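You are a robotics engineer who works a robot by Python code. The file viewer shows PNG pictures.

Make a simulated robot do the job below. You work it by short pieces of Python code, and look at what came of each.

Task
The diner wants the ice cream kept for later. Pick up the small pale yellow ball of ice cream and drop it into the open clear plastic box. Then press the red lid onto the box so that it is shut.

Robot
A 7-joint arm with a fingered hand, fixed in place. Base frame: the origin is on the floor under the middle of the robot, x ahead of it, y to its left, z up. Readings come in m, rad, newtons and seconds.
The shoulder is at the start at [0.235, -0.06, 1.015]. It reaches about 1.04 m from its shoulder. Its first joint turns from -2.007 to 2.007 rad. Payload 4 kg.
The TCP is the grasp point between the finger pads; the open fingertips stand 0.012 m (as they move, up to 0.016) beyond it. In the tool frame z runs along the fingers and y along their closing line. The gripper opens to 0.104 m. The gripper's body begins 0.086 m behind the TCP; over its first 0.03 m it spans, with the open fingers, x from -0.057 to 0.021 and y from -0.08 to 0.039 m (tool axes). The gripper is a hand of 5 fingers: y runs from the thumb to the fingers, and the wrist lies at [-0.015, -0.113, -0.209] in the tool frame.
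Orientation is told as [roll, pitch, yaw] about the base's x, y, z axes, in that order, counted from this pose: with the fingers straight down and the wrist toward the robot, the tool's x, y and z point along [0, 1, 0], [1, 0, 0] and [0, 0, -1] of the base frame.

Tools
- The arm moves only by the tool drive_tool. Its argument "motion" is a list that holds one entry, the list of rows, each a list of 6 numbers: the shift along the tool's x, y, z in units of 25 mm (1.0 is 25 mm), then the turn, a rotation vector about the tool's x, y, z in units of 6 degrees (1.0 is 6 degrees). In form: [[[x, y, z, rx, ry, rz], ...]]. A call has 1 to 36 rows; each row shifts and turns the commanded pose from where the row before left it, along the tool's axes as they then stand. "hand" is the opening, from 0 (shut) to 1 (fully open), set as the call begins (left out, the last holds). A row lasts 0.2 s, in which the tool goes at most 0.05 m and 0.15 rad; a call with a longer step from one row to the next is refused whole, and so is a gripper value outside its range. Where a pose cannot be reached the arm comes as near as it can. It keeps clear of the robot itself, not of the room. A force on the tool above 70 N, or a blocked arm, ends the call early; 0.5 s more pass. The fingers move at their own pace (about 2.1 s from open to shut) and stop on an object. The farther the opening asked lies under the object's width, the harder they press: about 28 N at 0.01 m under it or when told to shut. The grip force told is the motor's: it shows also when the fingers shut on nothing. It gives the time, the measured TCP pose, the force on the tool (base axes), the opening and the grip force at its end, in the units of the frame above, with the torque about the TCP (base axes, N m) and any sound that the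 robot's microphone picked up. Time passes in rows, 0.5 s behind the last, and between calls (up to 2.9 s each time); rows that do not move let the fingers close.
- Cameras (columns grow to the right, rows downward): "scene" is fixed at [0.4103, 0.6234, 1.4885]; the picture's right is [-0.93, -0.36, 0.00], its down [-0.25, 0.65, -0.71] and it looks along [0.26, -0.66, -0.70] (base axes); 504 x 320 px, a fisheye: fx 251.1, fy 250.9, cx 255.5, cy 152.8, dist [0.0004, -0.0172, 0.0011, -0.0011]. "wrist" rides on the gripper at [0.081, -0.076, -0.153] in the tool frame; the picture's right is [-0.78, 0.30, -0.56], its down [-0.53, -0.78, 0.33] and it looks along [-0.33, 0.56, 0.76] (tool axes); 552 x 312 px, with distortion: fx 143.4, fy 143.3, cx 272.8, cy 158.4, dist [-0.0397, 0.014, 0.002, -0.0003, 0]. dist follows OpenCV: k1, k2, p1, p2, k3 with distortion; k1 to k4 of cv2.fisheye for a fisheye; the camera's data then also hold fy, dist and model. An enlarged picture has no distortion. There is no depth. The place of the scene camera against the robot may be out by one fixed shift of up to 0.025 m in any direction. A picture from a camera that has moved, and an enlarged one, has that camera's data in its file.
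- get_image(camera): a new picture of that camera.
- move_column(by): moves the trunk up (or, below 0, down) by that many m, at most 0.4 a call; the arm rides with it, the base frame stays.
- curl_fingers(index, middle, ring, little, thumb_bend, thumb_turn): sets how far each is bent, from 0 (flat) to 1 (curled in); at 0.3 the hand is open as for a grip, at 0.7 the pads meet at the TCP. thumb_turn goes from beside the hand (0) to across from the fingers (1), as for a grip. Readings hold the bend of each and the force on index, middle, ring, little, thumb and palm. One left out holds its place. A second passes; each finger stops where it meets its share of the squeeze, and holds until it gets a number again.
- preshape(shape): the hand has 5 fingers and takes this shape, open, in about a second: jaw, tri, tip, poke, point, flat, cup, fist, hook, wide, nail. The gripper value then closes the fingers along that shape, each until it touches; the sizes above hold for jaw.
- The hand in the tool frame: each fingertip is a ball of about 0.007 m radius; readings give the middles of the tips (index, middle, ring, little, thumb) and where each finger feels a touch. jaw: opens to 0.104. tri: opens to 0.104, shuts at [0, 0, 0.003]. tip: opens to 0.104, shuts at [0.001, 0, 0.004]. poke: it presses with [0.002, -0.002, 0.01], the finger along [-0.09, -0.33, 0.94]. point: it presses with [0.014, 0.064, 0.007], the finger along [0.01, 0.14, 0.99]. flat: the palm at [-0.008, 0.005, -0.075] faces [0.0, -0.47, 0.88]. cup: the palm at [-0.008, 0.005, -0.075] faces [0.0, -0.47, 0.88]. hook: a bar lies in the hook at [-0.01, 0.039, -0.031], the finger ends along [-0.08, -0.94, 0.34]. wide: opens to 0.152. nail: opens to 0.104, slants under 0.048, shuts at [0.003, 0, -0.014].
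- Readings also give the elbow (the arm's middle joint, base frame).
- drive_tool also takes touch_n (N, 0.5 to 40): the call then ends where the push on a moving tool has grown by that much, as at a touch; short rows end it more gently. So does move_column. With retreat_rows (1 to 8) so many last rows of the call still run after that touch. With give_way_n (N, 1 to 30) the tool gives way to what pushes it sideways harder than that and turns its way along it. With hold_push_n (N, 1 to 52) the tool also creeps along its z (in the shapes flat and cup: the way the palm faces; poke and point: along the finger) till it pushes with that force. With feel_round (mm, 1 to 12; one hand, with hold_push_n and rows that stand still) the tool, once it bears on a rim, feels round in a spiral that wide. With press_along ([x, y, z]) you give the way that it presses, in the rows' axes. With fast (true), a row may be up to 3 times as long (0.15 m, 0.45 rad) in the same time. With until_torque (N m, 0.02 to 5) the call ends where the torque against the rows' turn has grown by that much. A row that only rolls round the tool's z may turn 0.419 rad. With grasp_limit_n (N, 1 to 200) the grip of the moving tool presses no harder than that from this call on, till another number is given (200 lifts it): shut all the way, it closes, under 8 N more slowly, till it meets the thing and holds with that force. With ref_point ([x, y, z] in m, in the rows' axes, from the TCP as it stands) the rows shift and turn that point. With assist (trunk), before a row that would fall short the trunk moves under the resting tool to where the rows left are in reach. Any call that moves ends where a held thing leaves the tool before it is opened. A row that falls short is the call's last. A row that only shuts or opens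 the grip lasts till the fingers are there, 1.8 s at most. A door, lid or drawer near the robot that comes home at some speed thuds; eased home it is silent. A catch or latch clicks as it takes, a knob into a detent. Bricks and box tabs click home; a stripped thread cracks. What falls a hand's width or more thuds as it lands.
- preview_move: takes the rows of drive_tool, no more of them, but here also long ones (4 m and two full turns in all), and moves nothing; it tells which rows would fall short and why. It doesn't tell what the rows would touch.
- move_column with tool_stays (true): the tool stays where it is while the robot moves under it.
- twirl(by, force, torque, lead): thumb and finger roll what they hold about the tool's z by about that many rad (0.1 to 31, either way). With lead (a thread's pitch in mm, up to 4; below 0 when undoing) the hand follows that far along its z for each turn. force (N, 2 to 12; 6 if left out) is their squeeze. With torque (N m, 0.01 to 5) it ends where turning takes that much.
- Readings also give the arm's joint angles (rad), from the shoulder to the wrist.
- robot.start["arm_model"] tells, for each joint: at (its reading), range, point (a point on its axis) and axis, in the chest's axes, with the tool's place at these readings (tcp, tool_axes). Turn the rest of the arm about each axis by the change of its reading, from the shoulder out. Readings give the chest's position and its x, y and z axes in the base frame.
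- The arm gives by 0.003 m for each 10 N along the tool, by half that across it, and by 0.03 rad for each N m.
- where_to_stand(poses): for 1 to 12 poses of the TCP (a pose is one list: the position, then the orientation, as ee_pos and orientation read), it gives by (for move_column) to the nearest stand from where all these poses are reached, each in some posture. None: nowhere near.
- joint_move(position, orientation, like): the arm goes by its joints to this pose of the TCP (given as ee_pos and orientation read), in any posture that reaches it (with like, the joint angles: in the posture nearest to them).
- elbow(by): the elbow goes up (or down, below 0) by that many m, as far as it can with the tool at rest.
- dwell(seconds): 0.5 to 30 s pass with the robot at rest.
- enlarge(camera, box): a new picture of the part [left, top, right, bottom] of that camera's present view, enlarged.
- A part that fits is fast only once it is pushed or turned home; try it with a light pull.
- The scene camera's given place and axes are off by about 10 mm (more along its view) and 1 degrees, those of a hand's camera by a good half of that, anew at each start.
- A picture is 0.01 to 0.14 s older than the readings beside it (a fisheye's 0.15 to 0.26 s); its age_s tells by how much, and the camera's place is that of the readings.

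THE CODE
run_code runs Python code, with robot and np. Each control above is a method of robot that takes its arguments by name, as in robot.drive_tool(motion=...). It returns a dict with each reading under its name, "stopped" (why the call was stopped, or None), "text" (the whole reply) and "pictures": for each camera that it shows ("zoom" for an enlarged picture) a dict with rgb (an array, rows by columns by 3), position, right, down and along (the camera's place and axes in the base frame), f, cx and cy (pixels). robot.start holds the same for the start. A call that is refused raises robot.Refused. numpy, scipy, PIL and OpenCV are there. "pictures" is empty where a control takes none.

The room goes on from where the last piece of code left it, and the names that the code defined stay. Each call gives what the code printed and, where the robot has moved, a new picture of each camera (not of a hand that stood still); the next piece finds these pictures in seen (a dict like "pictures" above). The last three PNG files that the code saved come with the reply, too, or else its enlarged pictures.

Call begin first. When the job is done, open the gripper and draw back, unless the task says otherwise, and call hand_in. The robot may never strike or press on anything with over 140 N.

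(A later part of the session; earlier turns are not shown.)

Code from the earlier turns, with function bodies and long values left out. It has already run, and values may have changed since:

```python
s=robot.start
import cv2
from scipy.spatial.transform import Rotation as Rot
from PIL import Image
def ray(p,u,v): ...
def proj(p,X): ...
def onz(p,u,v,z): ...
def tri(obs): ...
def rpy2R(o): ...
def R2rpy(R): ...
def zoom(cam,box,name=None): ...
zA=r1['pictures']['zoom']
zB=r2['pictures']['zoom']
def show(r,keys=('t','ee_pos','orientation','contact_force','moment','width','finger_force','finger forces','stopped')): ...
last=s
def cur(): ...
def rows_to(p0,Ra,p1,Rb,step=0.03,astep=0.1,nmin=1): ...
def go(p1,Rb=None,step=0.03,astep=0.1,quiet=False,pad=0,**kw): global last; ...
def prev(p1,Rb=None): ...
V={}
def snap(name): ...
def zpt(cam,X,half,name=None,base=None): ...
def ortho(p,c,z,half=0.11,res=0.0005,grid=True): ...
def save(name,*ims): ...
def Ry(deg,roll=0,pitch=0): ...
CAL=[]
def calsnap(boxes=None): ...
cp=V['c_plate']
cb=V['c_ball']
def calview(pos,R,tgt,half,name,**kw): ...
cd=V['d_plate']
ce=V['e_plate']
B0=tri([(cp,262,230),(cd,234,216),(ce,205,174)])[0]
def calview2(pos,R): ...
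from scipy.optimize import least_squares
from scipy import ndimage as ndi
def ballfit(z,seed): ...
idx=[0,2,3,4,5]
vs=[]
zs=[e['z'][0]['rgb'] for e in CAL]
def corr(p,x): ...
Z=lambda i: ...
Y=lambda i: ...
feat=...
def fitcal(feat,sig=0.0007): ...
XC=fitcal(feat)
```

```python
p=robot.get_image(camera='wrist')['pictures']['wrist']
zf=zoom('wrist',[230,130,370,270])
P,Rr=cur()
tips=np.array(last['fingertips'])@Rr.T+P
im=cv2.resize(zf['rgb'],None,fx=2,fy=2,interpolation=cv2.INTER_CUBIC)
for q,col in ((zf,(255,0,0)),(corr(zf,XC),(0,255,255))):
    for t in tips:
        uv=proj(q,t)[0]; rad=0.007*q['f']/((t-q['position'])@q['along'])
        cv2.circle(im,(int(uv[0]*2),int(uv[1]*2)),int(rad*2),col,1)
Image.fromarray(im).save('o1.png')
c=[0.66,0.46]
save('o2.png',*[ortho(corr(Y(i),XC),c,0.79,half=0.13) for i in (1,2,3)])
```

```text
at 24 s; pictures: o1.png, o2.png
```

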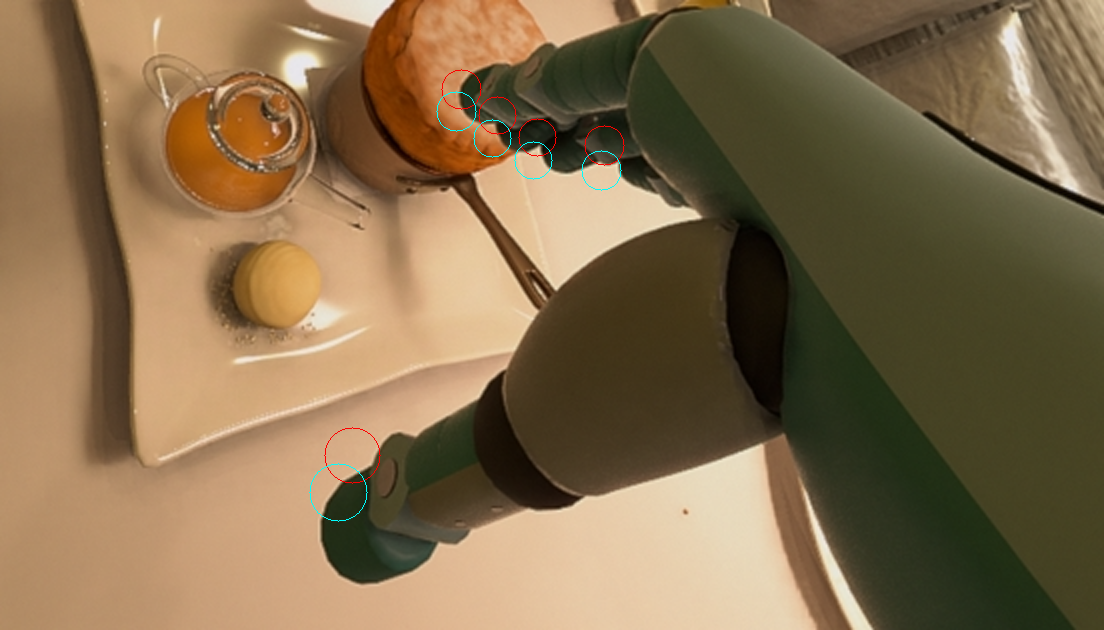

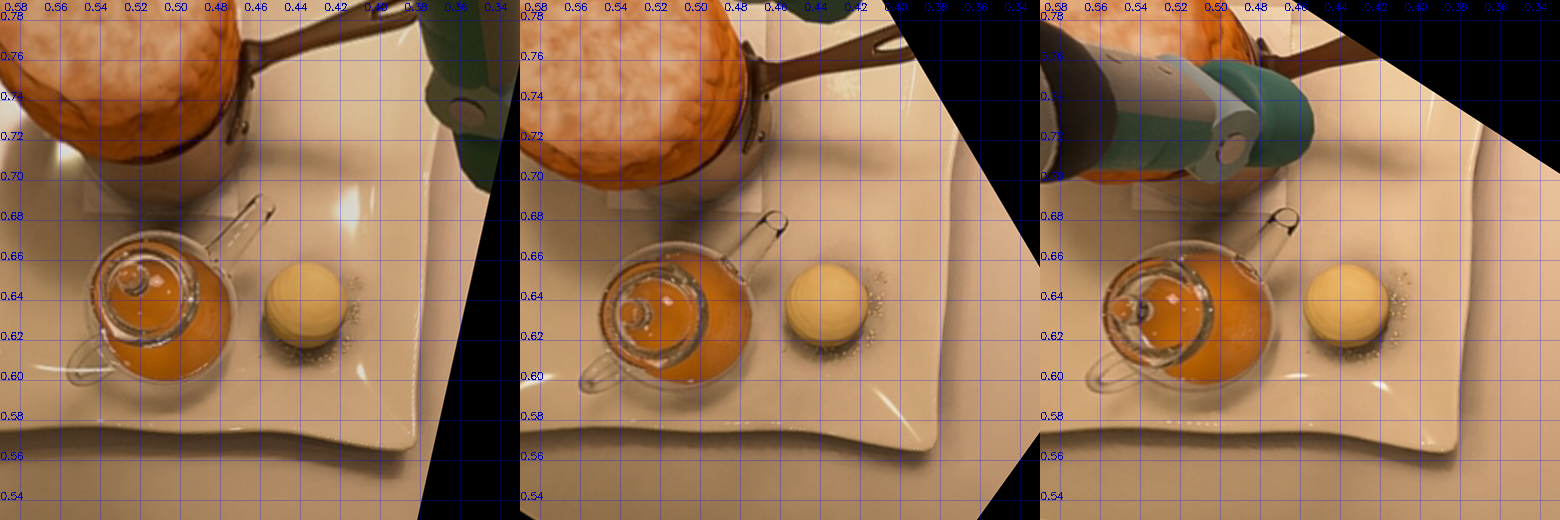

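```python
AM=s['arm_model']; at=np.array(AM['at']); rng=np.array(AM['range']); pts=np.array(AM['point']); axs=np.array(AM['axis'])
def fk(q,chest=None,full=False):
    if chest is None: chest=np.array(last['chest position'])
    R=np.eye(3);t=np.zeros(3);P=[]
    for i in range(7):
        P.append(R@pts[i]+t+chest)
        Ri=Rot.from_rotvec(axs[i]/np.linalg.norm(axs[i])*(q[i]-at[i])).as_matrix()
        t=t+R@(pts[i]-Ri@pts[i]); R=R@Ri
    out=(R@np.array(AM['tcp'])+t+chest, R@np.array(AM['tool_axes']).T)
    return out+(np.array(P),) if full else out
print(fk(last['joint angles'])[0],last['ee_pos'],R2rpy(fk(last['joint angles'])[1]),last['chest position'])
def ik(p,R,q0,w=0.01):
    def f(q):
        a,b=fk(q); return np.r_[(a-p)*10,Rot.from_matrix(b@R.T).as_rotvec()*3,(q-q0)*w]
    r=least_squares(f,np.clip(q0,rng[:,0]+.06,rng[:,1]-.06),bounds=(rng[:,0]+.05,rng[:,1]-.05))
    return r.x,np.linalg.norm(r.fun[:6])
rs=np.random.RandomState(0)
for k in range(14):
    q0=rs.uniform(rng[:,0]*.7,rng[:,1]*.7)
    q,e=ik(np.array([0.637,0.436,0.79]),Ry(-30),q0)
    if e<0.01: print(q.round(2),'elbow',fk(q,full=True)[2][3].round(3))
print(robot.where_to_stand(poses=[[0.637,0.436,0.79,0,0,np.deg2rad(-30)],[0.637,0.436,0.95,0,0,np.deg2rad(-30)]])['text'])
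print(last['joint angles'])
```

```text
[0.6206 0.4211 0.9318] [0.6199, 0.4211, 0.9303] [ 0.0039 -0.0043  0.8353] [0.237, -0.0, 1.014]
[-1.51  0.98 -0.68  1.6  -0.15  0.71  1.72] elbow [0.283 0.307 1.226]
[-0.52  1.06  0.87  1.6   1.69 -1.42 -0.69] elbow [0.553 0.159 1.198]
[-1.7   1.17 -1.05  1.6   0.42  0.75  1.29] elbow [0.219 0.341 1.16 ]
[-1.76  1.3  -1.22  1.6   0.68  0.83  1.1 ] elbow [0.195 0.352 1.116]
[-0.54  1.05  0.84  1.6   1.71 -1.4  -0.69] elbow [0.547 0.162 1.203]
[-1.68  1.15 -1.01  1.6  -2.78 -0.74 -1.81] elbow [0.225 0.337 1.17 ]
[-1.15  0.85 -0.11  1.6  -0.77  0.87  2.16] elbow [0.382 0.254 1.263]
[-1.68  1.13 -0.99  1.6  -2.81 -0.73 -1.78] elbow [0.228 0.336 1.174]
[-0.35  1.4   1.35  1.6   1.32 -1.84 -0.72] elbow [0.617 0.12  1.077]
[-1.6   1.04 -0.84  1.6   0.08  0.71  1.54] elbow [0.255 0.322 1.204]
[-1.69  1.16 -1.03  1.6   0.38  0.74  1.32] elbow [0.223 0.338 1.167]
[-1.2   0.86 -0.2   1.6  -0.69  0.84  2.11] elbow [0.368 0.262 1.261]
by: 0.0
[-1.349, 0.49, -0.597, 1.953, -1.979, -0.253, 2.138]
at 24 s; pictures: scene, wrist
```

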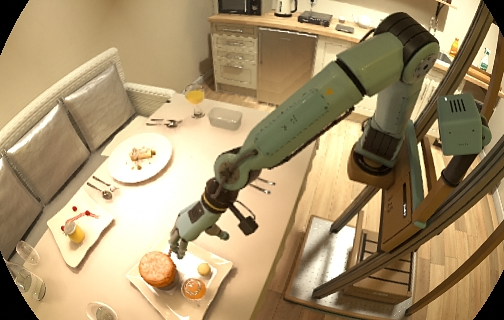

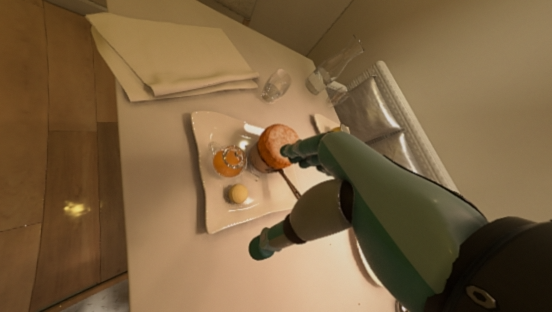

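```python
go([0.63,0.38,1.05],pad=1)
q0=np.array(last['joint angles'])
qt,e=ik(np.array([0.637,0.40,1.05]),Ry(-30),np.array([-1.4,0.6,-0.5,1.8,-0.3,0.6,1.9]))
print(q0,qt,e)
for a in np.linspace(0,1,7):
    pp,RR,PP=fk(q0+(qt-q0)*a,full=True); print(pp,np.rad2deg(R2rpy(RR)).round(0),PP[3])
```

```text
{'t': 25.9, 'ee_pos': [0.6296, 0.3788, 1.0494], 'orientation': [0.007, -0.005, 0.835], 'contact_force': [0.0, 0.2, -0.8], 'moment': [-0.03, -0.01, -0.01], 'width': 0.1035, 'finger_force': 0.0, 'finger forces': [0.0, 0.0, 0.1, 0.0, 0.0, 0.1], 'stopped': None}
  > joints allow a turn about the tool's z of: [0.175, -2.793]
[-1.599  0.349 -0.972  1.892 -2.363 -0.494  2.464] [-1.4227  0.511  -0.554   1.5333 -0.4243  1.1233  1.6398] 3.9698859187934854e-05
[0.6291 0.3799 1.0496] [ 0. -0. 48.] [0.264  0.108  1.4054]
[0.6748 0.44   1.0939] [  3. -17.  40.] [0.2673 0.1197 1.4   ]
[0.7155 0.4623 1.1319] [  7. -28.  25.] [0.2711 0.131  1.3942]
[0.7414 0.4538 1.1466] [ 12. -31.   8.] [0.2755 0.142  1.388 ]
[0.7415 0.4298 1.1313] [ 14. -26.  -9.] [0.2803 0.1525 1.3816]
[0.7074 0.4076 1.0928] [ 10. -15. -21.] [0.2857 0.1626 1.3748]
[0.637 0.4   1.05 ] [  0.  -0. -30.] [0.2915 0.1723 1.3679]
at 26 s; pictures: scene, wrist
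```

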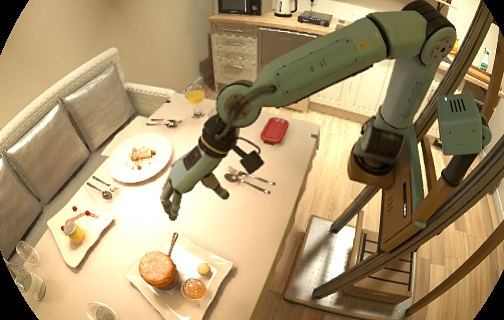

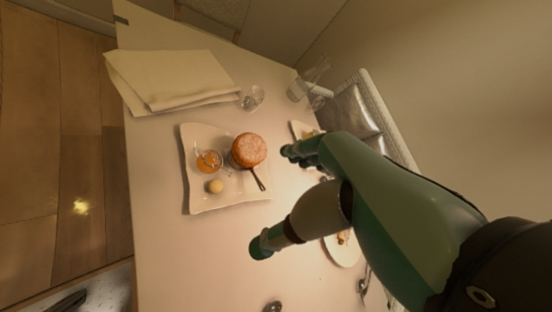

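```python
last=robot.joint_move(position=[0.637,0.40,1.05],orientation=[0,0,float(np.deg2rad(-30))],like=[float(x) for x in qt]); show(last); print(last['joint angles'])
last=robot.preshape(shape='tri'); print(last['fingertips'],last['bend'],last['width'])
last=robot.drive_tool(motion=[[[0]*6]*3],hand=0.58); print(last['fingertips'],last['bend'],last['width'])
prev([0.637,0.436,0.79],Ry(-30))
e=calview2([0.637,0.436,0.93],Ry(-30))
print(last['joint angles'])
```

```text
{'t': 29.1, 'ee_pos': [0.636, 0.4012, 1.049], 'orientation': [0.0, -0.006, -0.526], 'contact_force': [-0.2, -0.1, 0.4], 'moment': [0.02, 0.02, 0.02], 'width': 0.1035, 'finger_force': 0.0, 'finger forces': [0.0, 0.0, 0.0, 0.0, 0.1, 0.1], 'stopped': None}
[-1.415, 0.51, -0.538, 1.532, -0.44, 1.129, 1.655]
[[0.0088, 0.0579, 0.0034], [-0.0094, 0.0591, 0.004], [-0.025, -0.0071, -0.0537], [-0.0367, -0.0087, -0.054], [0.0, -0.0597, 0.0022]] [0.31, 0.3, 0.93, 0.91, 0.3, 0.97] 0.1019
[[0.0085, 0.037, 0.0046], [-0.0088, 0.0363, 0.0041], [-0.0252, -0.0069, -0.0554], [-0.0361, -0.0087, -0.0624], [-0.0004, -0.0386, 0.0035]] [0.47, 0.47, 0.95, 0.96, 0.47, 1.0] 0.0599
every row is in reach
fingertips at the last pose, as now bent (base frame): [[0.673, 0.424, 0.785], [0.664, 0.409, 0.785], [0.618, 0.417, 0.844], [0.611, 0.408, 0.851], [0.603, 0.454, 0.786]]
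[0.6362, 0.437, 0.9288] [-0.005, -0.005, -0.527] None []
[-1.407, 0.705, -0.506, 1.553, -0.407, 0.969, 1.772]
at 33 s; pictures: scene, wrist, 070_zoom.png, 071_zoom.png
```

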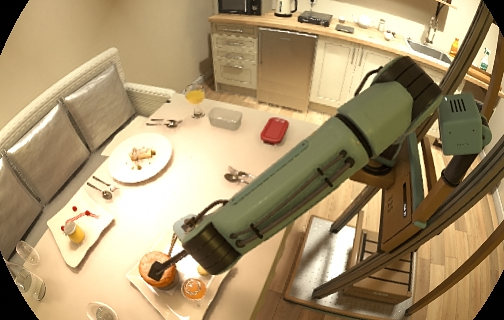

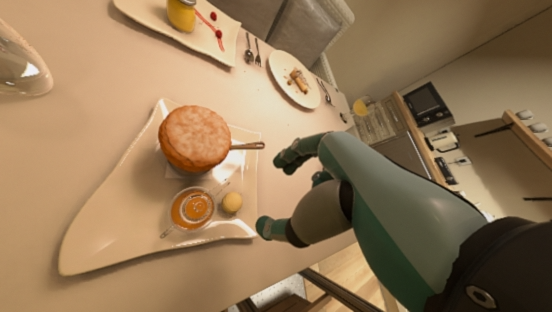

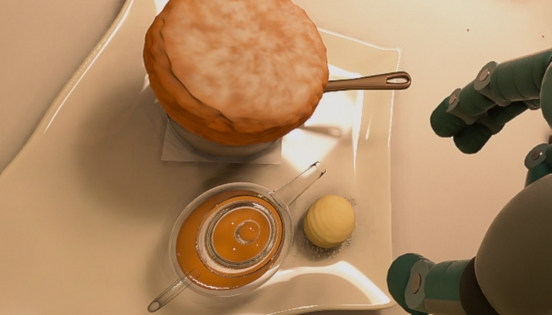

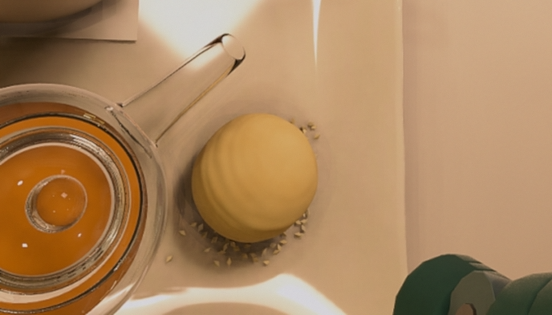

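```python
feat['ball'].append((Z(6),255,178)); feat['seed'].append((Z(6),169,259)); feat['spout'].append((Z(6),233,47)); feat['knob'].append((Y(6),247,232))
XC=fitcal(feat)
B=tri([(corr(p,XC),u,v) for p,u,v in feat['ball']])[0]
go([B[0],B[1],0.86],Ry(-30),step=0.02,pad=3,touch_n=3)
e=calsnap(); e['z'].append(zpt('wrist',B,110,None,e['p'])); e['zb']=zpt('wrist',B,46,None,e['p'])
print(proj(corr(e['zb'],XC),B))
```

```text
x [ 0.0006 -0.0033  0.0029  0.0199  0.0068 -0.0106] sd [0.0031 0.0021 0.0039 0.0048 0.0049 0.0021]
ball (array([0.637 , 0.4363, 0.7884]), [0.0007, 0.0004, 0.0008, 0.0007, 0.0015, 0.0004, 0.0001])
seed (array([0.6146, 0.4613, 0.7765]), [0.0005, 0.0004, 0.0008, 0.001, 0.0016, 0.0004])
spout (array([0.6745, 0.454 , 0.8198]), [0.0005, 0.0004, 0.0009, 0.0005, 0.0013, 0.0002])
rivet (array([0.7173, 0.4645, 0.8064]), [0.0001, 0.0005, 0.0007, 0.001])
knob (array([0.6304, 0.5066, 0.8449]), [0.002, 0.0008, 0.0005, 0.001, 0.0043, 0.0012, 0.0005])
{'t': 36.8, 'ee_pos': [0.6347, 0.4372, 0.8599], 'orientation': [-0.002, 0.003, -0.52], 'contact_force': [0.2, 0.4, 0.0], 'moment': [0.01, 0.0, -0.01], 'width': 0.06, 'finger_force': 0.1, 'finger forces': [0.1, 0.0, 0.0, 0.0, 0.0, 0.0], 'stopped': None}
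  > mean force: [0.21, -0.08, -0.04]
  > joints allow a turn about the tool's z of: [1.92, -1.571]
[[268.2739 187.354 ]]
at 37 s; pictures: scene, wrist, 075_zoom.png, 076_zoom.png
```

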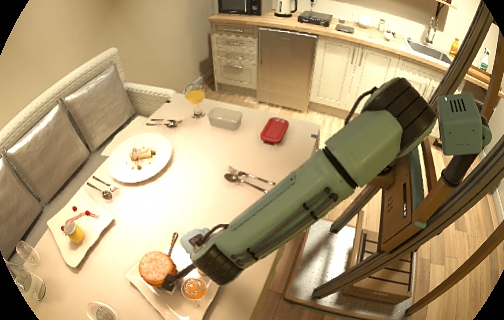

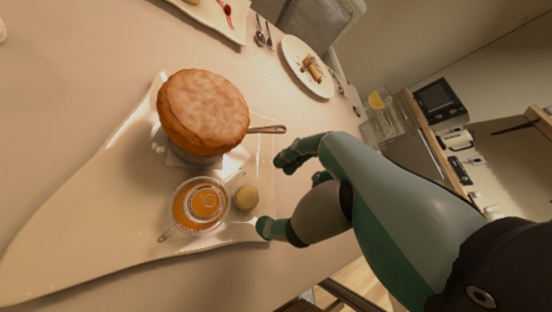

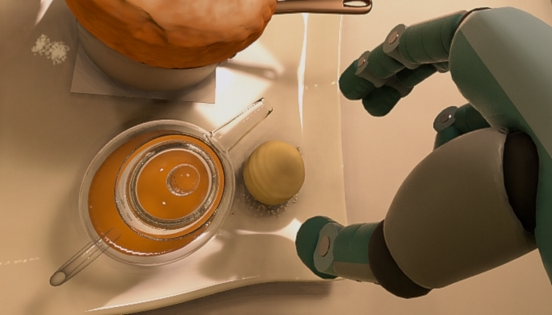

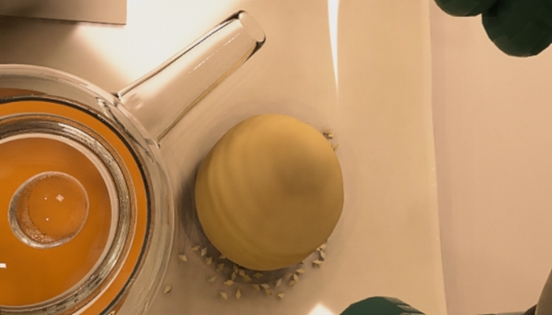

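```python
go([B[0],B[1]-0.001,0.82],Ry(-30),step=0.01,pad=2,touch_n=2)
zoom('wrist',[170,130,330,260])
if not last['stopped']:
    go([B[0],B[1]-0.001,0.795],Ry(-30),step=0.005,pad=3,touch_n=2)
    zoom('wrist',[170,130,330,260])
```

```text
{'t': 39.3, 'ee_pos': [0.6373, 0.4342, 0.8198], 'orientation': [-0.002, 0.003, -0.52], 'contact_force': [0.1, -0.3, 0.3], 'moment': [0.03, 0.0, 0.0], 'width': 0.06, 'finger_force': 0.0, 'finger forces': [0.0, 0.1, 0.0, 0.1, 0.0, 0.0], 'stopped': None}
  > mean force: [0.27, 0.31, -0.14]
  > joints allow a turn about the tool's z of: [1.92, -6.283]
{'t': 41.1, 'ee_pos': [0.6379, 0.4346, 0.7945], 'orientation': [0.003, -0.004, -0.527], 'contact_force': [0.6, -0.3, 0.5], 'moment': [-0.02, 0.01, -0.03], 'width': 0.06, 'finger_force': 0.0, 'finger forces': [0.1, 0.0, 0.0, 0.1, 0.1, 0.1], 'stopped': None}
  > mean force: [0.23, -0.15, 0.3]
  > joints allow a turn about the tool's z of: [1.92, -6.283]
at 41 s; pictures: scene, wrist, 079_zoom.png, 081_zoom.png
```

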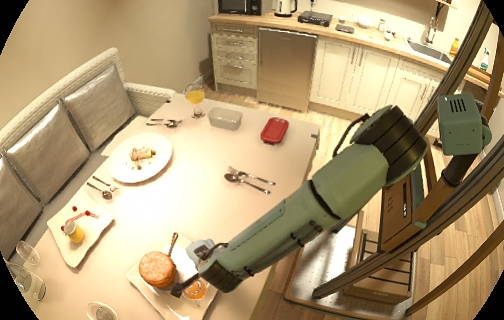

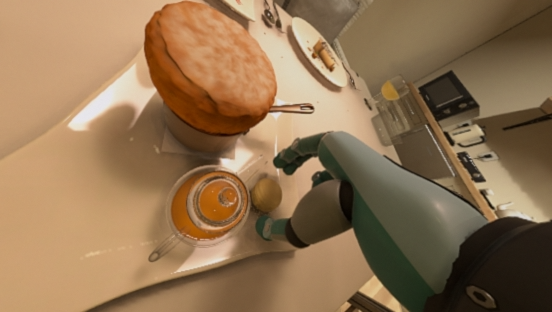

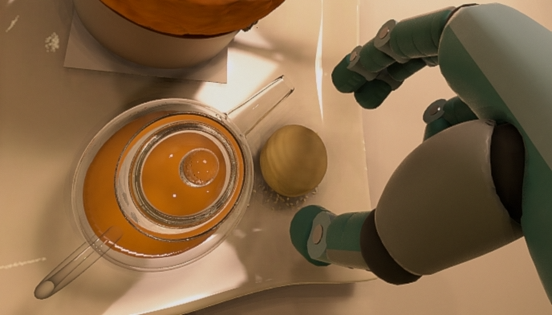

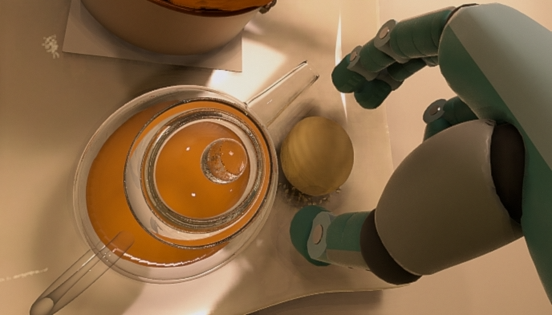

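```python
zz=zoom('wrist',[170,130,330,260])
o,d=ray(corr(zz,XC),317,155)
P,Rr=cur()
for z in (0.78,0.784,0.788,0.792):
    X=o+d*(z-o[2])/d[2]; print(z,X,Rr.T@(X-P),'diam',73/zz['f']*((X-o)@zz['along']))
feat['ball']+= [(Z(7),269.5,192),(zz,317,155)]
print(tri([(corr(p,XC),u,v) for p,u,v in feat['ball']]))
go([B[0],B[1]-0.0005,0.790],Ry(-30),step=0.002,pad=3,touch_n=1.5)
zz=zoom('wrist',[220,135,320,245])
```

```text
0.78 [0.6363 0.4326 0.78  ] [-0.0026 -0.0004  0.0145] diam 0.042086967053163726
0.784 [0.6358 0.4352 0.784 ] [-0.0005 -0.0021  0.0105] diam 0.04108268931664616
0.788 [0.6354 0.4378 0.788 ] [ 0.0015 -0.0038  0.0065] diam 0.040078411580128585
0.792 [0.6349 0.4404 0.792 ] [ 0.0035 -0.0055  0.0025] diam 0.039074133843611025
(array([0.6368, 0.4364, 0.788 ]), [0.0005, 0.0006, 0.0011, 0.0008, 0.0014, 0.0007, 0.0003, 0.0011, 0.0018])
{'t': 42.5, 'ee_pos': [0.6368, 0.4373, 0.7897], 'orientation': [0.003, -0.004, -0.527], 'contact_force': [0.6, 0.2, -0.1], 'moment': [-0.03, -0.02, -0.02], 'width': 0.06, 'finger_force': 0.0, 'finger forces': [0.0, 0.1, 0.0, 0.0, 0.0, 0.1], 'stopped': None}
  > mean force: [-0.24, 0.39, -0.17]
  > joints allow a turn about the tool's z of: [1.92, -6.283]
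at 43 s; pictures: scene, wrist, 083_zoom.png, 085_zoom.png
```

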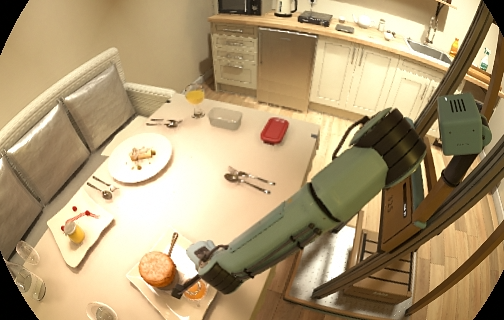

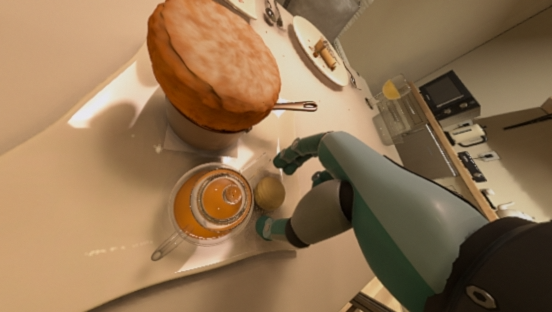

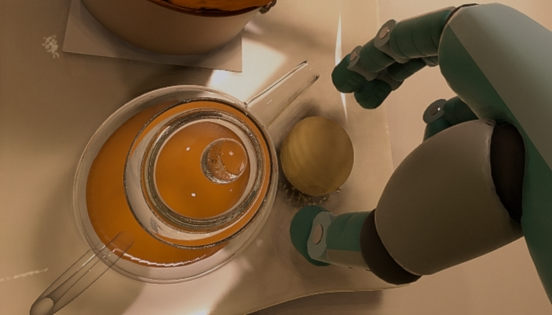

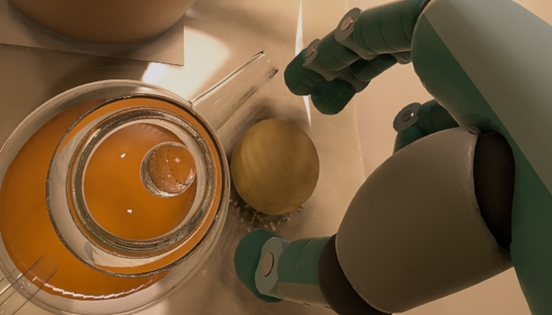

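```python
go([B[0]-0.0005,B[1]-0.0005,0.7865],Ry(-30),step=0.001,pad=2,touch_n=1.5)
last=robot.drive_tool(motion=[[[0]*6]*8],hand=0.2,grasp_limit_n=5); show(last); print(last['fingertips'])
zz=zoom('wrist',[220,135,320,245])
```

```text
{'t': 43.9, 'ee_pos': [0.6359, 0.4335, 0.7883], 'orientation': [-0.006, 0.001, -0.519], 'contact_force': [-0.5, 0.1, 0.4], 'moment': [0.01, -0.01, 0.0], 'width': 0.06, 'finger_force': 0.0, 'finger forces': [0.1, 0.1, 0.0, 0.0, 0.0, 0.0], 'stopped': None}
  > mean force: [-0.3, 0.16, -0.45]
  > joints allow a turn about the tool's z of: [1.92, -6.283]
{'t': 46.4, 'ee_pos': [0.6359, 0.4336, 0.7888], 'orientation': [-0.006, 0.001, -0.519], 'contact_force': [0.3, -0.7, 1.5], 'moment': [0.01, 0.01, -0.01], 'width': 0.0229, 'finger_force': 5.3, 'finger forces': [0.1, 0.1, 0.0, 0.1, 0.1, 0.0], 'stopped': None}
  > mean force: [0.08, -0.21, 0.84]
  > joints allow a turn about the tool's z of: [1.92, -6.283]
[[0.0081, 0.0163, 0.0025], [-0.0091, 0.0155, 0.0026], [-0.0249, -0.0054, -0.0639], [-0.0368, -0.0058, -0.0689], [-0.0004, -0.0191, 0.0031]]
at 47 s; pictures: scene, wrist, 089_zoom.png
```

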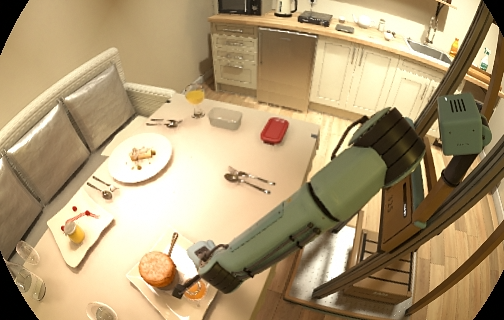

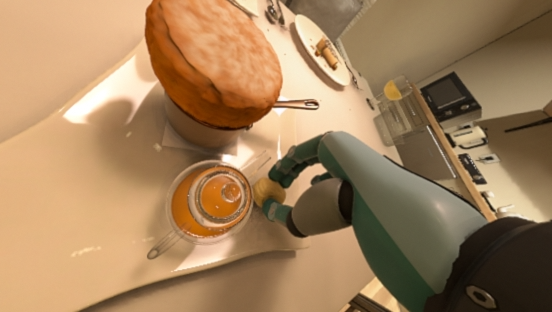

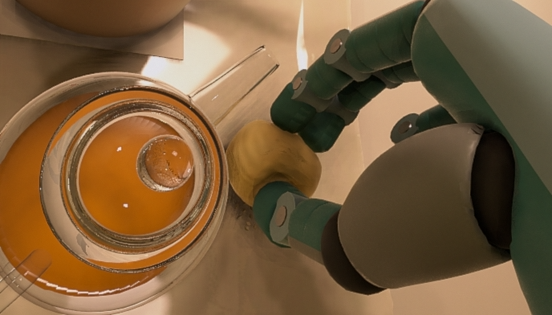

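```python
print(last['text'])
zz=zoom('wrist',[240,160,300,220])
last=robot.dwell(seconds=0.5); show(last); print(last['fingertips'])
zz=zoom('scene',[175,245,225,295])
```

```text
t: 46.4
ee_pos: [0.6359, 0.4336, 0.7888]
orientation: [-0.006, 0.001, -0.519]
contact_force: [0.3, -0.7, 1.5]
mean force: [0.08, -0.21, 0.84]
moment: [0.01, 0.01, -0.01]
width: 0.0229
finger_force: 5.3
shape: tri
bend: [0.63, 0.63, 1.0, 1.0, 0.61, 1.0]
finger forces: [0.1, 0.1, 0.0, 0.1, 0.1, 0.0]
fingertips: [[0.0081, 0.0163, 0.0025], [-0.0091, 0.0155, 0.0026], [-0.0249, -0.0054, -0.0639], [-0.0368, -0.0058, -0.0689], [-0.0004, -0.0191, 0.0031]]
joint angles: [-1.398, 0.915, -0.496, 1.607, -0.387, 0.738, 1.888]
elbow: [0.3167, 0.2889, 1.2453]
joints allow a turn about the tool's z of: [1.92, -6.283]
trunk travel left (down, up): [-0.55, 0.36]
chest position: [0.2355, 0.0015, 1.0145]
chest axes: [[1.0, 0.0, -0.0008], [0.0, 1.0, -0.0008], [0.0008, 0.0008, 1.0]]
{'t': 49.8, 'ee_pos': [0.6363, 0.4349, 0.7882], 'orientation': [-0.004, 0.001, -0.519], 'contact_force': [1.0, 0.3, 2.5], 'moment': [0.05, -0.02, -0.01], 'width': 0.018, 'finger_force': 0.7, 'finger forces': [0.0, 0.0, 0.0, 0.0, 0.1, 0.0], 'stopped': None}
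  > mean force: [0.28, 0.1, 2.51]
[[0.0087, 0.0147, 0.0043], [-0.0089, 0.0156, 0.0035], [-0.0247, -0.0061, -0.0566], [-0.0373, -0.0077, -0.063], [0.0003, -0.0178, 0.0029]]
at 50 s; pictures: scene, wrist, 091_zoom.png, 093_zoom.png
```

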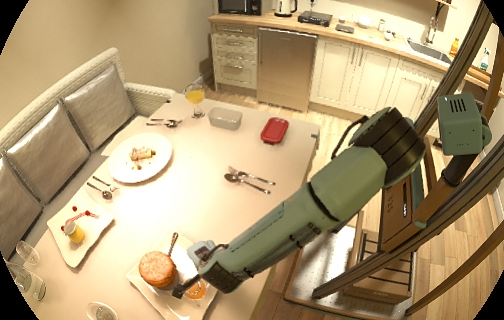

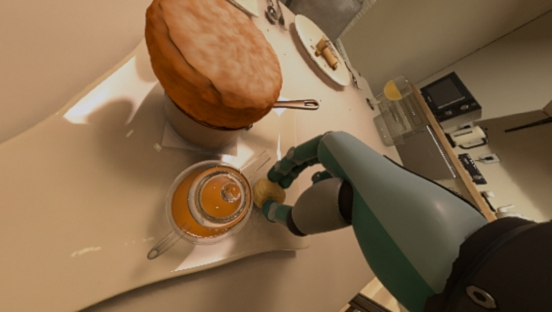

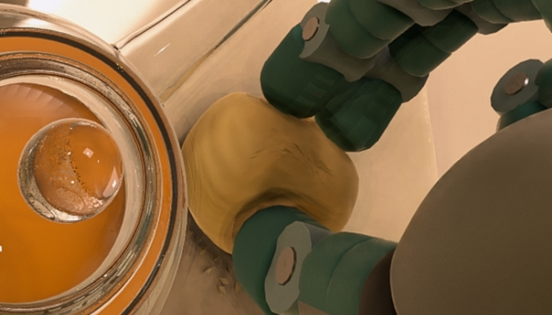

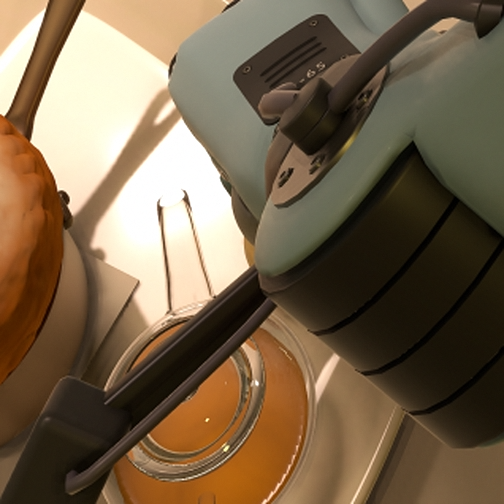

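```python
P,Rr=cur()
go(P+[0,-0.003,0.025],Ry(-30),step=0.004,pad=2)
print(last['fingertips'])
zz=zoom('wrist',[230,150,310,235])
```

```text
{'t': 51.0, 'ee_pos': [0.637, 0.4348, 0.7979], 'orientation': [-0.006, 0.001, -0.519], 'contact_force': [0.1, -0.5, 0.1], 'moment': [0.04, 0.0, 0.04], 'width': 0.0206, 'finger_force': 0.2, 'finger forces': [0.0, 0.0, 0.0, 0.1, 0.0, 0.0], 'stopped': 'stopped in row 5: the held thing left the tool; the commanded pose is now the measured one'}
  > joints allow a turn about the tool's z of: [1.92, -6.283]
  > stopped in row 5: the held thing left the tool; the commanded pose is now the measured one
[[0.009, 0.0168, 0.0044], [-0.0088, 0.0188, 0.0044], [-0.0248, -0.0069, -0.0552], [-0.0361, -0.0088, -0.0618], [0.0003, -0.0178, 0.0029]]
at 51 s; pictures: scene, wrist, 096_zoom.png
```

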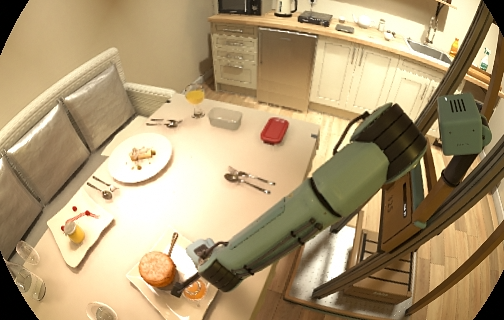

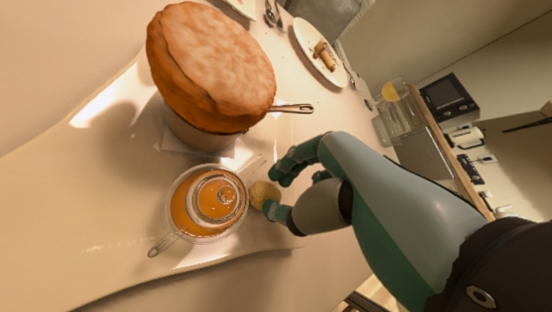

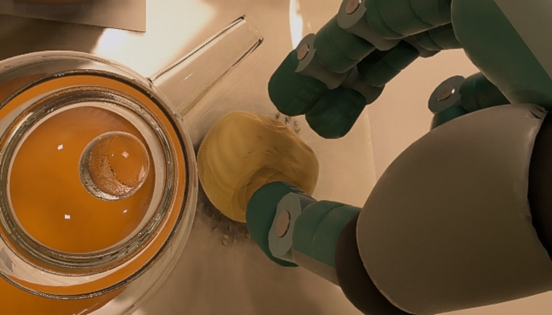

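```python
last=robot.drive_tool(motion=[[[0]*6]*2],hand=0.5); print(last['width'])
P,Rr=cur()
go([P[0],P[1],0.87],Ry(-30),step=0.015,pad=3)
e=calsnap(); e['z'].append(zpt('wrist',B,110,None,e['p'])); e['zb']=zpt('wrist',B+[0,0,-0.005],30,None,e['p'])
```

```text
0.0498
{'t': 54.0, 'ee_pos': [0.638, 0.4331, 0.8696], 'orientation': [-0.006, 0.001, -0.519], 'contact_force': [0.0, -0.2, 0.0], 'moment': [0.01, 0.02, 0.03], 'width': 0.0498, 'finger_force': 0.0, 'finger forces': [0.1, 0.0, 0.0, 0.1, 0.0, 0.0], 'stopped': None}
  > mean force: [-0.2, 0.05, 0.18]
  > joints allow a turn about the tool's z of: [1.92, -4.887]
at 54 s; pictures: scene, wrist, 101_zoom.png, 102_zoom.png
```

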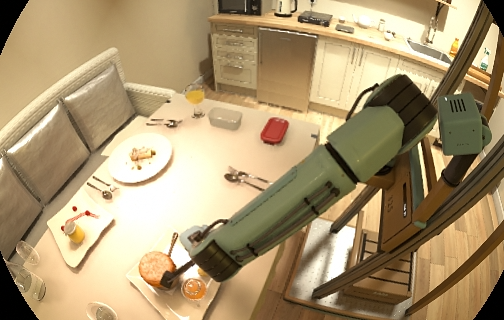

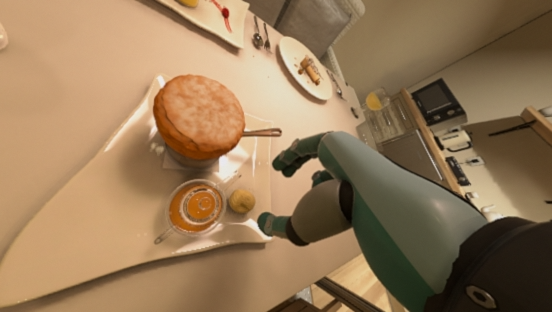

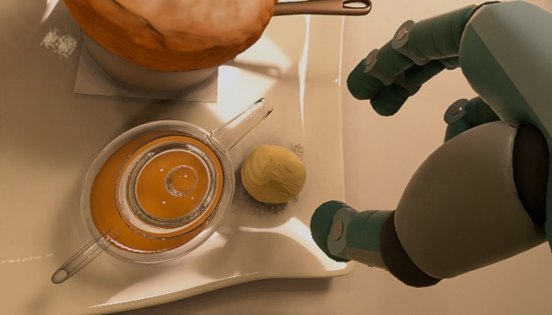

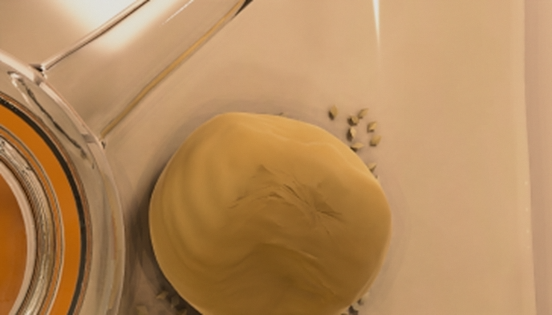

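```python
go([0.637,0.433,0.90],Ry(-30),quiet=True)
go([0.63,0.27,0.90],Ry(-30),quiet=True,pad=2)
e=calsnap(); e['z'].append(zoom('wrist',[20,20,300,180])); e['zb']=None
go([0.63,0.27,0.80],Ry(-30),quiet=True,step=0.02)
r=go([0.63,0.27,0.74],Ry(-30),step=0.002,touch_n=2)
P,Rr=cur(); print((np.array(last['fingertips'])@Rr.T+P))
zz=zoom('wrist',[220,135,320,245])
```

```text
{'t': 63.2, 'ee_pos': [0.6282, 0.2687, 0.7618], 'orientation': [0.0, 0.002, -0.525], 'contact_force': [-0.3, 0.6, 0.3], 'moment': [0.01, 0.03, 0.0], 'width': 0.052, 'finger_force': 0.0, 'finger forces': [0.1, 0.2, 0.0, 0.0, 0.3, 0.0], 'stopped': "stopped in row 22: the force on the tool changed by as much as was asked; the commanded pose now lies on the row's line, as far along as the tool got"}
  > touch: [-, -, -, -, [0.0042, -0.0375, 0.0123]]
  > joints allow a turn about the tool's z of: [2.793, -6.283]
  > stopped in row 22: the force on the tool changed by as much as was asked; the commanded pose now lies on the row's line, as far along as the tool got
[[0.6602 0.2593 0.7577]
 [0.6521 0.2439 0.7581]
 [0.6099 0.2506 0.817 ]
 [0.6026 0.2418 0.8236]
 [0.5991 0.2859 0.7585]]
at 63 s; pictures: scene, wrist, 107_zoom.png, 110_zoom.png
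```

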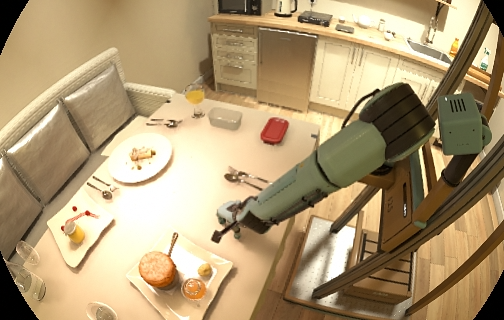

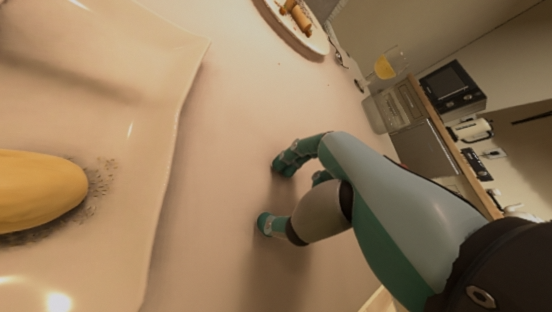

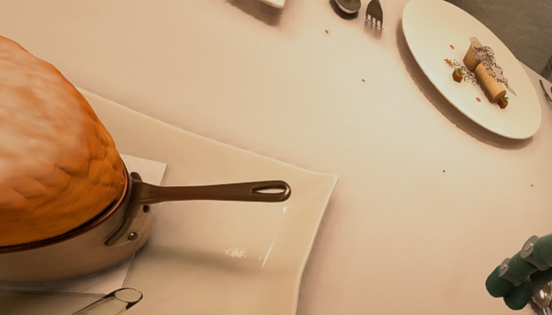

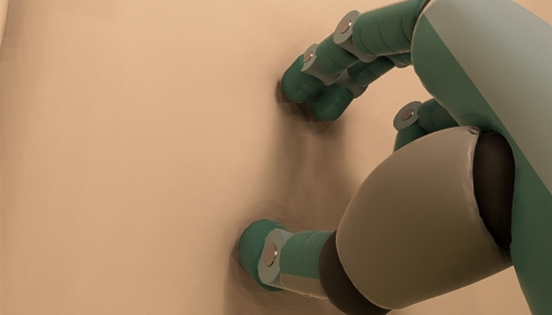

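```python
zlow=zoom('wrist',[200,30,340,120])
zlow2=zoom('wrist',[0,110,180,280])
go([0.63,0.27,0.88],Ry(-30),quiet=True,step=0.02,pad=3)
zc=CAL[-1]['z'][0]
cr=[onz(corr(zc,XC),*uv,0.75) for uv in [(326,32),(363,80),(444,171),(531,185)]]
print(np.array(cr))
for nm,p in [('zlow',zlow),('Y0',Y(0)),('Y6',Y(6)),('zf',zf),('b',V['b']),('zB',zB),('zA',zA),('Y7',Y(7))]:
    print(nm,proj(corr(p,XC) if nm not in('zA','zB') else p,np.array(cr)).round(0).tolist())
```

```text
[[1.0888 0.3752 0.75  ]
 [1.0265 0.3246 0.75  ]
 [0.908  0.204  0.75  ]
 [0.9475 0.0065 0.75  ]]
zlow [[23.0, -229.0], [112.0, -106.0], [297.0, 129.0], [461.0, 198.0]]
Y0 [[542.0, 111.0], [544.0, 149.0], [559.0, 244.0], [646.0, 314.0]]
Y6 [[352.0, -107.0], [387.0, -60.0], [462.0, 29.0], [538.0, 35.0]]
zf [[357.0, 115.0], [351.0, 150.0], [341.0, 255.0], [410.0, 393.0]]
b [[-115.0, -122.0], [-121.0, -83.0], [-86.0, 28.0], [131.0, 115.0]]
zB [[76.0, -16.0], [146.0, -33.0], [283.0, -78.0], [337.0, -182.0]]
zA [[-224.0, 561.0], [-139.0, 540.0], [26.0, 487.0], [91.0, 361.0]]
Y7 [[285.0, -189.0], [323.0, -136.0], [405.0, -35.0], [481.0, -22.0]]
at 65 s; pictures: scene, wrist, 112_zoom.png, 113_zoom.png
```

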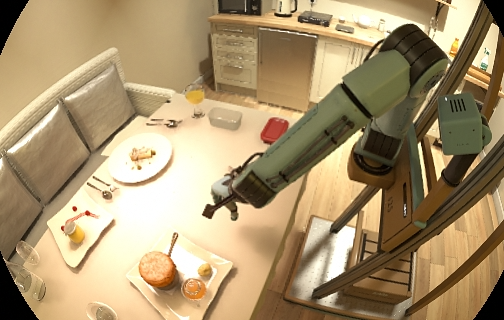

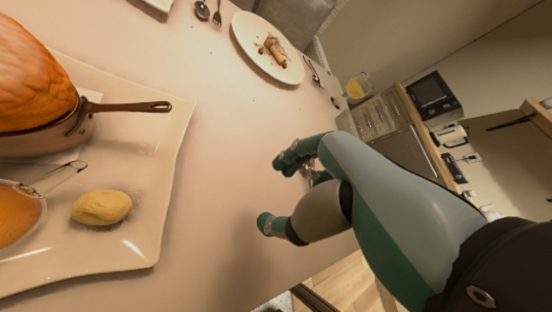

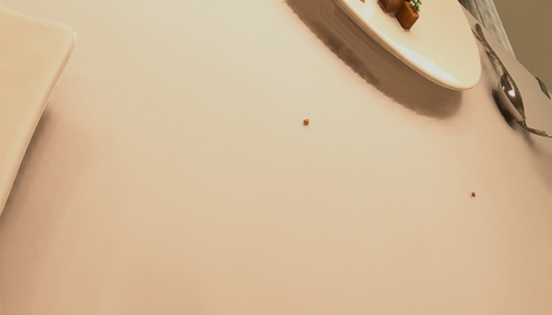

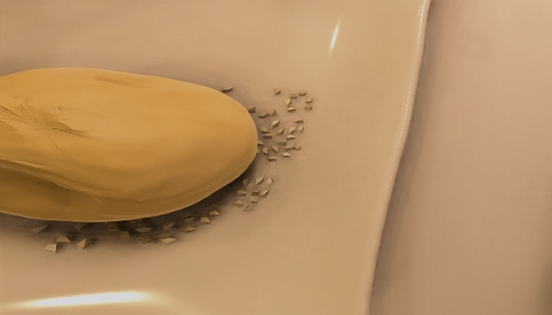

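```python
e=calsnap(); zs1=zoom('wrist',[50,150,170,250]); zs2=zoom('wrist',[200,40,320,130])
feat['c1']=[(zc,326,32),(Y(0),541,110)]
feat['c2']=[(zc,363,80),(Y(0),542,148)]
feat['c3']=[(zc,444,171),(zlow,306,122),(Y(6),468,30),(zf,342.5,255.5)]
feat['c4']=[(zc,531,185),(zlow,473,194),(V['b'],108,109)]
feat['spout'].append((zc,128,296)); feat['rivet'].append((zc,133,236))
feat['seed'].append((Z(7),167,290))
def fitcal(feat,sig=0.002,zc_={}):
    def res(x):
        out=[x[:3]/0.008,x[3:]/0.015]
        for k,obs in feat.items():
            ob=[(corr(p,x),u,v) for p,u,v in obs]
            X,_=tri(ob)
            if k in zc_:
                # solve with fixed z
                A=np.zeros((3,3));b=np.zeros(3)
                for p,u,v in ob:
                    o,d=ray(p,u,v);M=np.eye(3)-np.outer(d,d);A+=M;b+=M@o
                X=np.r_[np.linalg.solve(A[:2,:2],b[:2]-A[:2,2]*zc_[k]),zc_[k]]
            for p,u,v in ob:
                o,d=ray(p,u,v); out.append(np.cross(d,X-o)/np.hypot(0.0004,sig*np.linalg.norm(X-o)))
        return np.concatenate(out)
    r=least_squares(res,np.zeros(6),x_scale=0.005,loss='soft_l1')
    print('x',r.x,'sd',np.sqrt(np.diag(np.linalg.inv(r.jac.T@r.jac))),r.cost)
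    for k,obs in feat.items(): print(k,tri([(corr(p,r.x),u,v) for p,u,v in obs]))
    return r.x
ZC={k:0.7515 for k in('c1','c2','c3','c4')}
XC0=XC
XC=fitcal(feat)
XC=fitcal(feat,zc_=ZC)
```

```text
x [ 0.0017 -0.0067  0.0022  0.0118  0.0047 -0.0128] sd [0.0047 0.0029 0.0063 0.0029 0.0033 0.0018] 30.712276493979143
ball (array([0.6369, 0.4364, 0.7891]), [0.0009, 0.0006, 0.0008, 0.0009, 0.0012, 0.0003, 0.0003, 0.0007, 0.0008])
seed (array([0.6145, 0.4613, 0.7776]), [0.0003, 0.0003, 0.0007, 0.0011, 0.0014, 0.0007, 0.0003])
spout (array([0.6745, 0.4542, 0.821 ]), [0.0004, 0.0005, 0.0008, 0.0006, 0.0012, 0.0008, 0.0004])
rivet (array([0.7172, 0.4645, 0.8074]), [0.0002, 0.0007, 0.0009, 0.0008, 0.0003])
knob (array([0.6305, 0.507 , 0.846 ]), [0.0022, 0.0007, 0.0003, 0.001, 0.0046, 0.0012, 0.0011])
c1 (array([1.0778, 0.375 , 0.756 ]), [0.0005, 0.0005])
c2 (array([1.0042, 0.3271, 0.7655]), [0.0001, 0.0001])
c3 (array([0.8918, 0.2119, 0.7664]), [0.0013, 0.0011, 0.001, 0.0005])
c4 (array([0.9252, 0.028 , 0.7687]), [0.0018, 0.0024, 0.001])
x [-0.0066 -0.0015  0.0148  0.011   0.003  -0.0125] sd [0.0014 0.0011 0.0009 0.0029 0.0031 0.0019] 33.40991530528994
ball (array([0.6369, 0.4363, 0.7734]), [0.0009, 0.0007, 0.001, 0.0008, 0.0012, 0.0003, 0.0003, 0.0008, 0.0008])
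seed (array([0.6145, 0.4612, 0.7618]), [0.0002, 0.0004, 0.0008, 0.001, 0.0013, 0.0007, 0.0003])
spout (array([0.6745, 0.454 , 0.8052]), [0.0003, 0.0005, 0.0009, 0.0006, 0.0013, 0.0008, 0.0003])
rivet (array([0.7174, 0.4645, 0.791 ]), [0.0003, 0.0006, 0.0009, 0.0008, 0.0002])
knob (array([0.6305, 0.5068, 0.8304]), [0.0022, 0.0006, 0.0004, 0.0009, 0.0047, 0.0011, 0.0012])
c1 (array([1.0743, 0.3748, 0.742 ]), [0.0003, 0.0003])
c2 (array([1.0019, 0.3271, 0.7508]), [0.0001, 0.0001])
c3 (array([0.8916, 0.2119, 0.7501]), [0.0013, 0.0012, 0.0009, 0.0004])
c4 (array([0.9251, 0.028 , 0.7522]), [0.0018, 0.0026, 0.0014])
at 65 s; pictures: 117_zoom.png, 118_zoom.png
```

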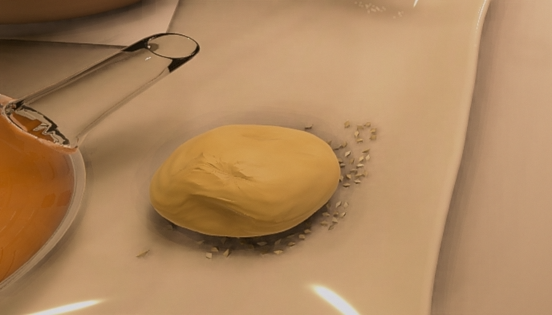

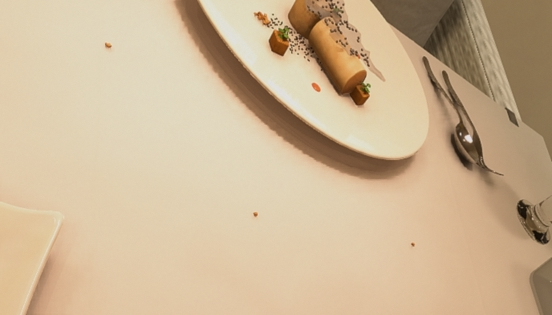

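```python
feat['c2'].append((zs2,108,45)); feat['c3'].append((zs2,255,214)); feat['c4'].append((zs2,413,244)); feat['seed'].append((zs1,143,254)); feat['spout'].append((zs1,171,46))
XC=fitcal(feat,zc_=ZC)
def tipcheck(name='o1.png',box=[220,135,320,245]):
    zq=zoom('wrist',box); P,Rr=cur(); tips=np.array(last['fingertips'])@Rr.T+P
    im=cv2.resize(zq['rgb'],None,fx=2,fy=2,interpolation=cv2.INTER_CUBIC); q=corr(zq,XC)
    for t in tips:
        uv=proj(q,t)[0]; rad=0.007*q['f']/((t-q['position'])@q['along'])
        cv2.circle(im,(int(uv[0]*2),int(uv[1]*2)),int(rad*2),(0,255,255),1)
    Image.fromarray(im).save(name); return zq
go([0.637,0.30,0.90],Ry(-30),quiet=True)
go([0.637,0.436,0.90],Ry(-30),quiet=True,hand=0.58)
go([0.637,0.436,0.84],Ry(-30),step=0.02,pad=3)
zq=tipcheck()
save('o2.png',ortho(corr(zq,XC),[0.637,0.436],0.773,half=0.05,res=0.00025),ortho(corr(zs1,XC),[0.637,0.436],0.773,half=0.05,res=0.00025))
```

```text
x [-0.007  -0.0014  0.0149  0.0111  0.0033 -0.0128] sd [0.0014 0.001  0.0008 0.0026 0.0029 0.0018] 35.530292186893504
ball (array([0.6369, 0.4363, 0.7728]), [0.001, 0.0007, 0.001, 0.0008, 0.0012, 0.0003, 0.0003, 0.0008, 0.0007])
seed (array([0.6144, 0.4612, 0.761 ]), [0.0, 0.0004, 0.0009, 0.0011, 0.0012, 0.0007, 0.0003, 0.0005])
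spout (array([0.6745, 0.4541, 0.8045]), [0.0003, 0.0006, 0.0009, 0.0006, 0.0012, 0.0008, 0.0004, 0.0003])
rivet (array([0.7173, 0.4646, 0.7907]), [0.0003, 0.0006, 0.0008, 0.0008, 0.0001])
knob (array([0.6304, 0.5068, 0.8298]), [0.0022, 0.0006, 0.0005, 0.001, 0.0046, 0.0011, 0.0012])
c1 (array([1.0749, 0.375 , 0.7412]), [0.0003, 0.0003])
c2 (array([1.0006, 0.3269, 0.7512]), [0.0006, 0.0004, 0.001])
c3 (array([0.8912, 0.2124, 0.75  ]), [0.0011, 0.0013, 0.0011, 0.0006, 0.0008])
c4 (array([0.9248, 0.0279, 0.752 ]), [0.0022, 0.0022, 0.0015, 0.0009])
{'t': 68.6, 'ee_pos': [0.6362, 0.4371, 0.8396], 'orientation': [0.008, 0.0, -0.526], 'contact_force': [0.9, -0.1, -0.1], 'moment': [-0.01, 0.02, 0.04], 'width': 0.0591, 'finger_force': 0.0, 'finger forces': [0.1, 0.0, 0.0, 0.1, 0.1, 0.0], 'stopped': None}
  > mean force: [0.31, -0.04, -0.25]
  > joints allow a turn about the tool's z of: [1.92, -6.283]
at 69 s; pictures: scene, wrist, o1.png, o2.png
```

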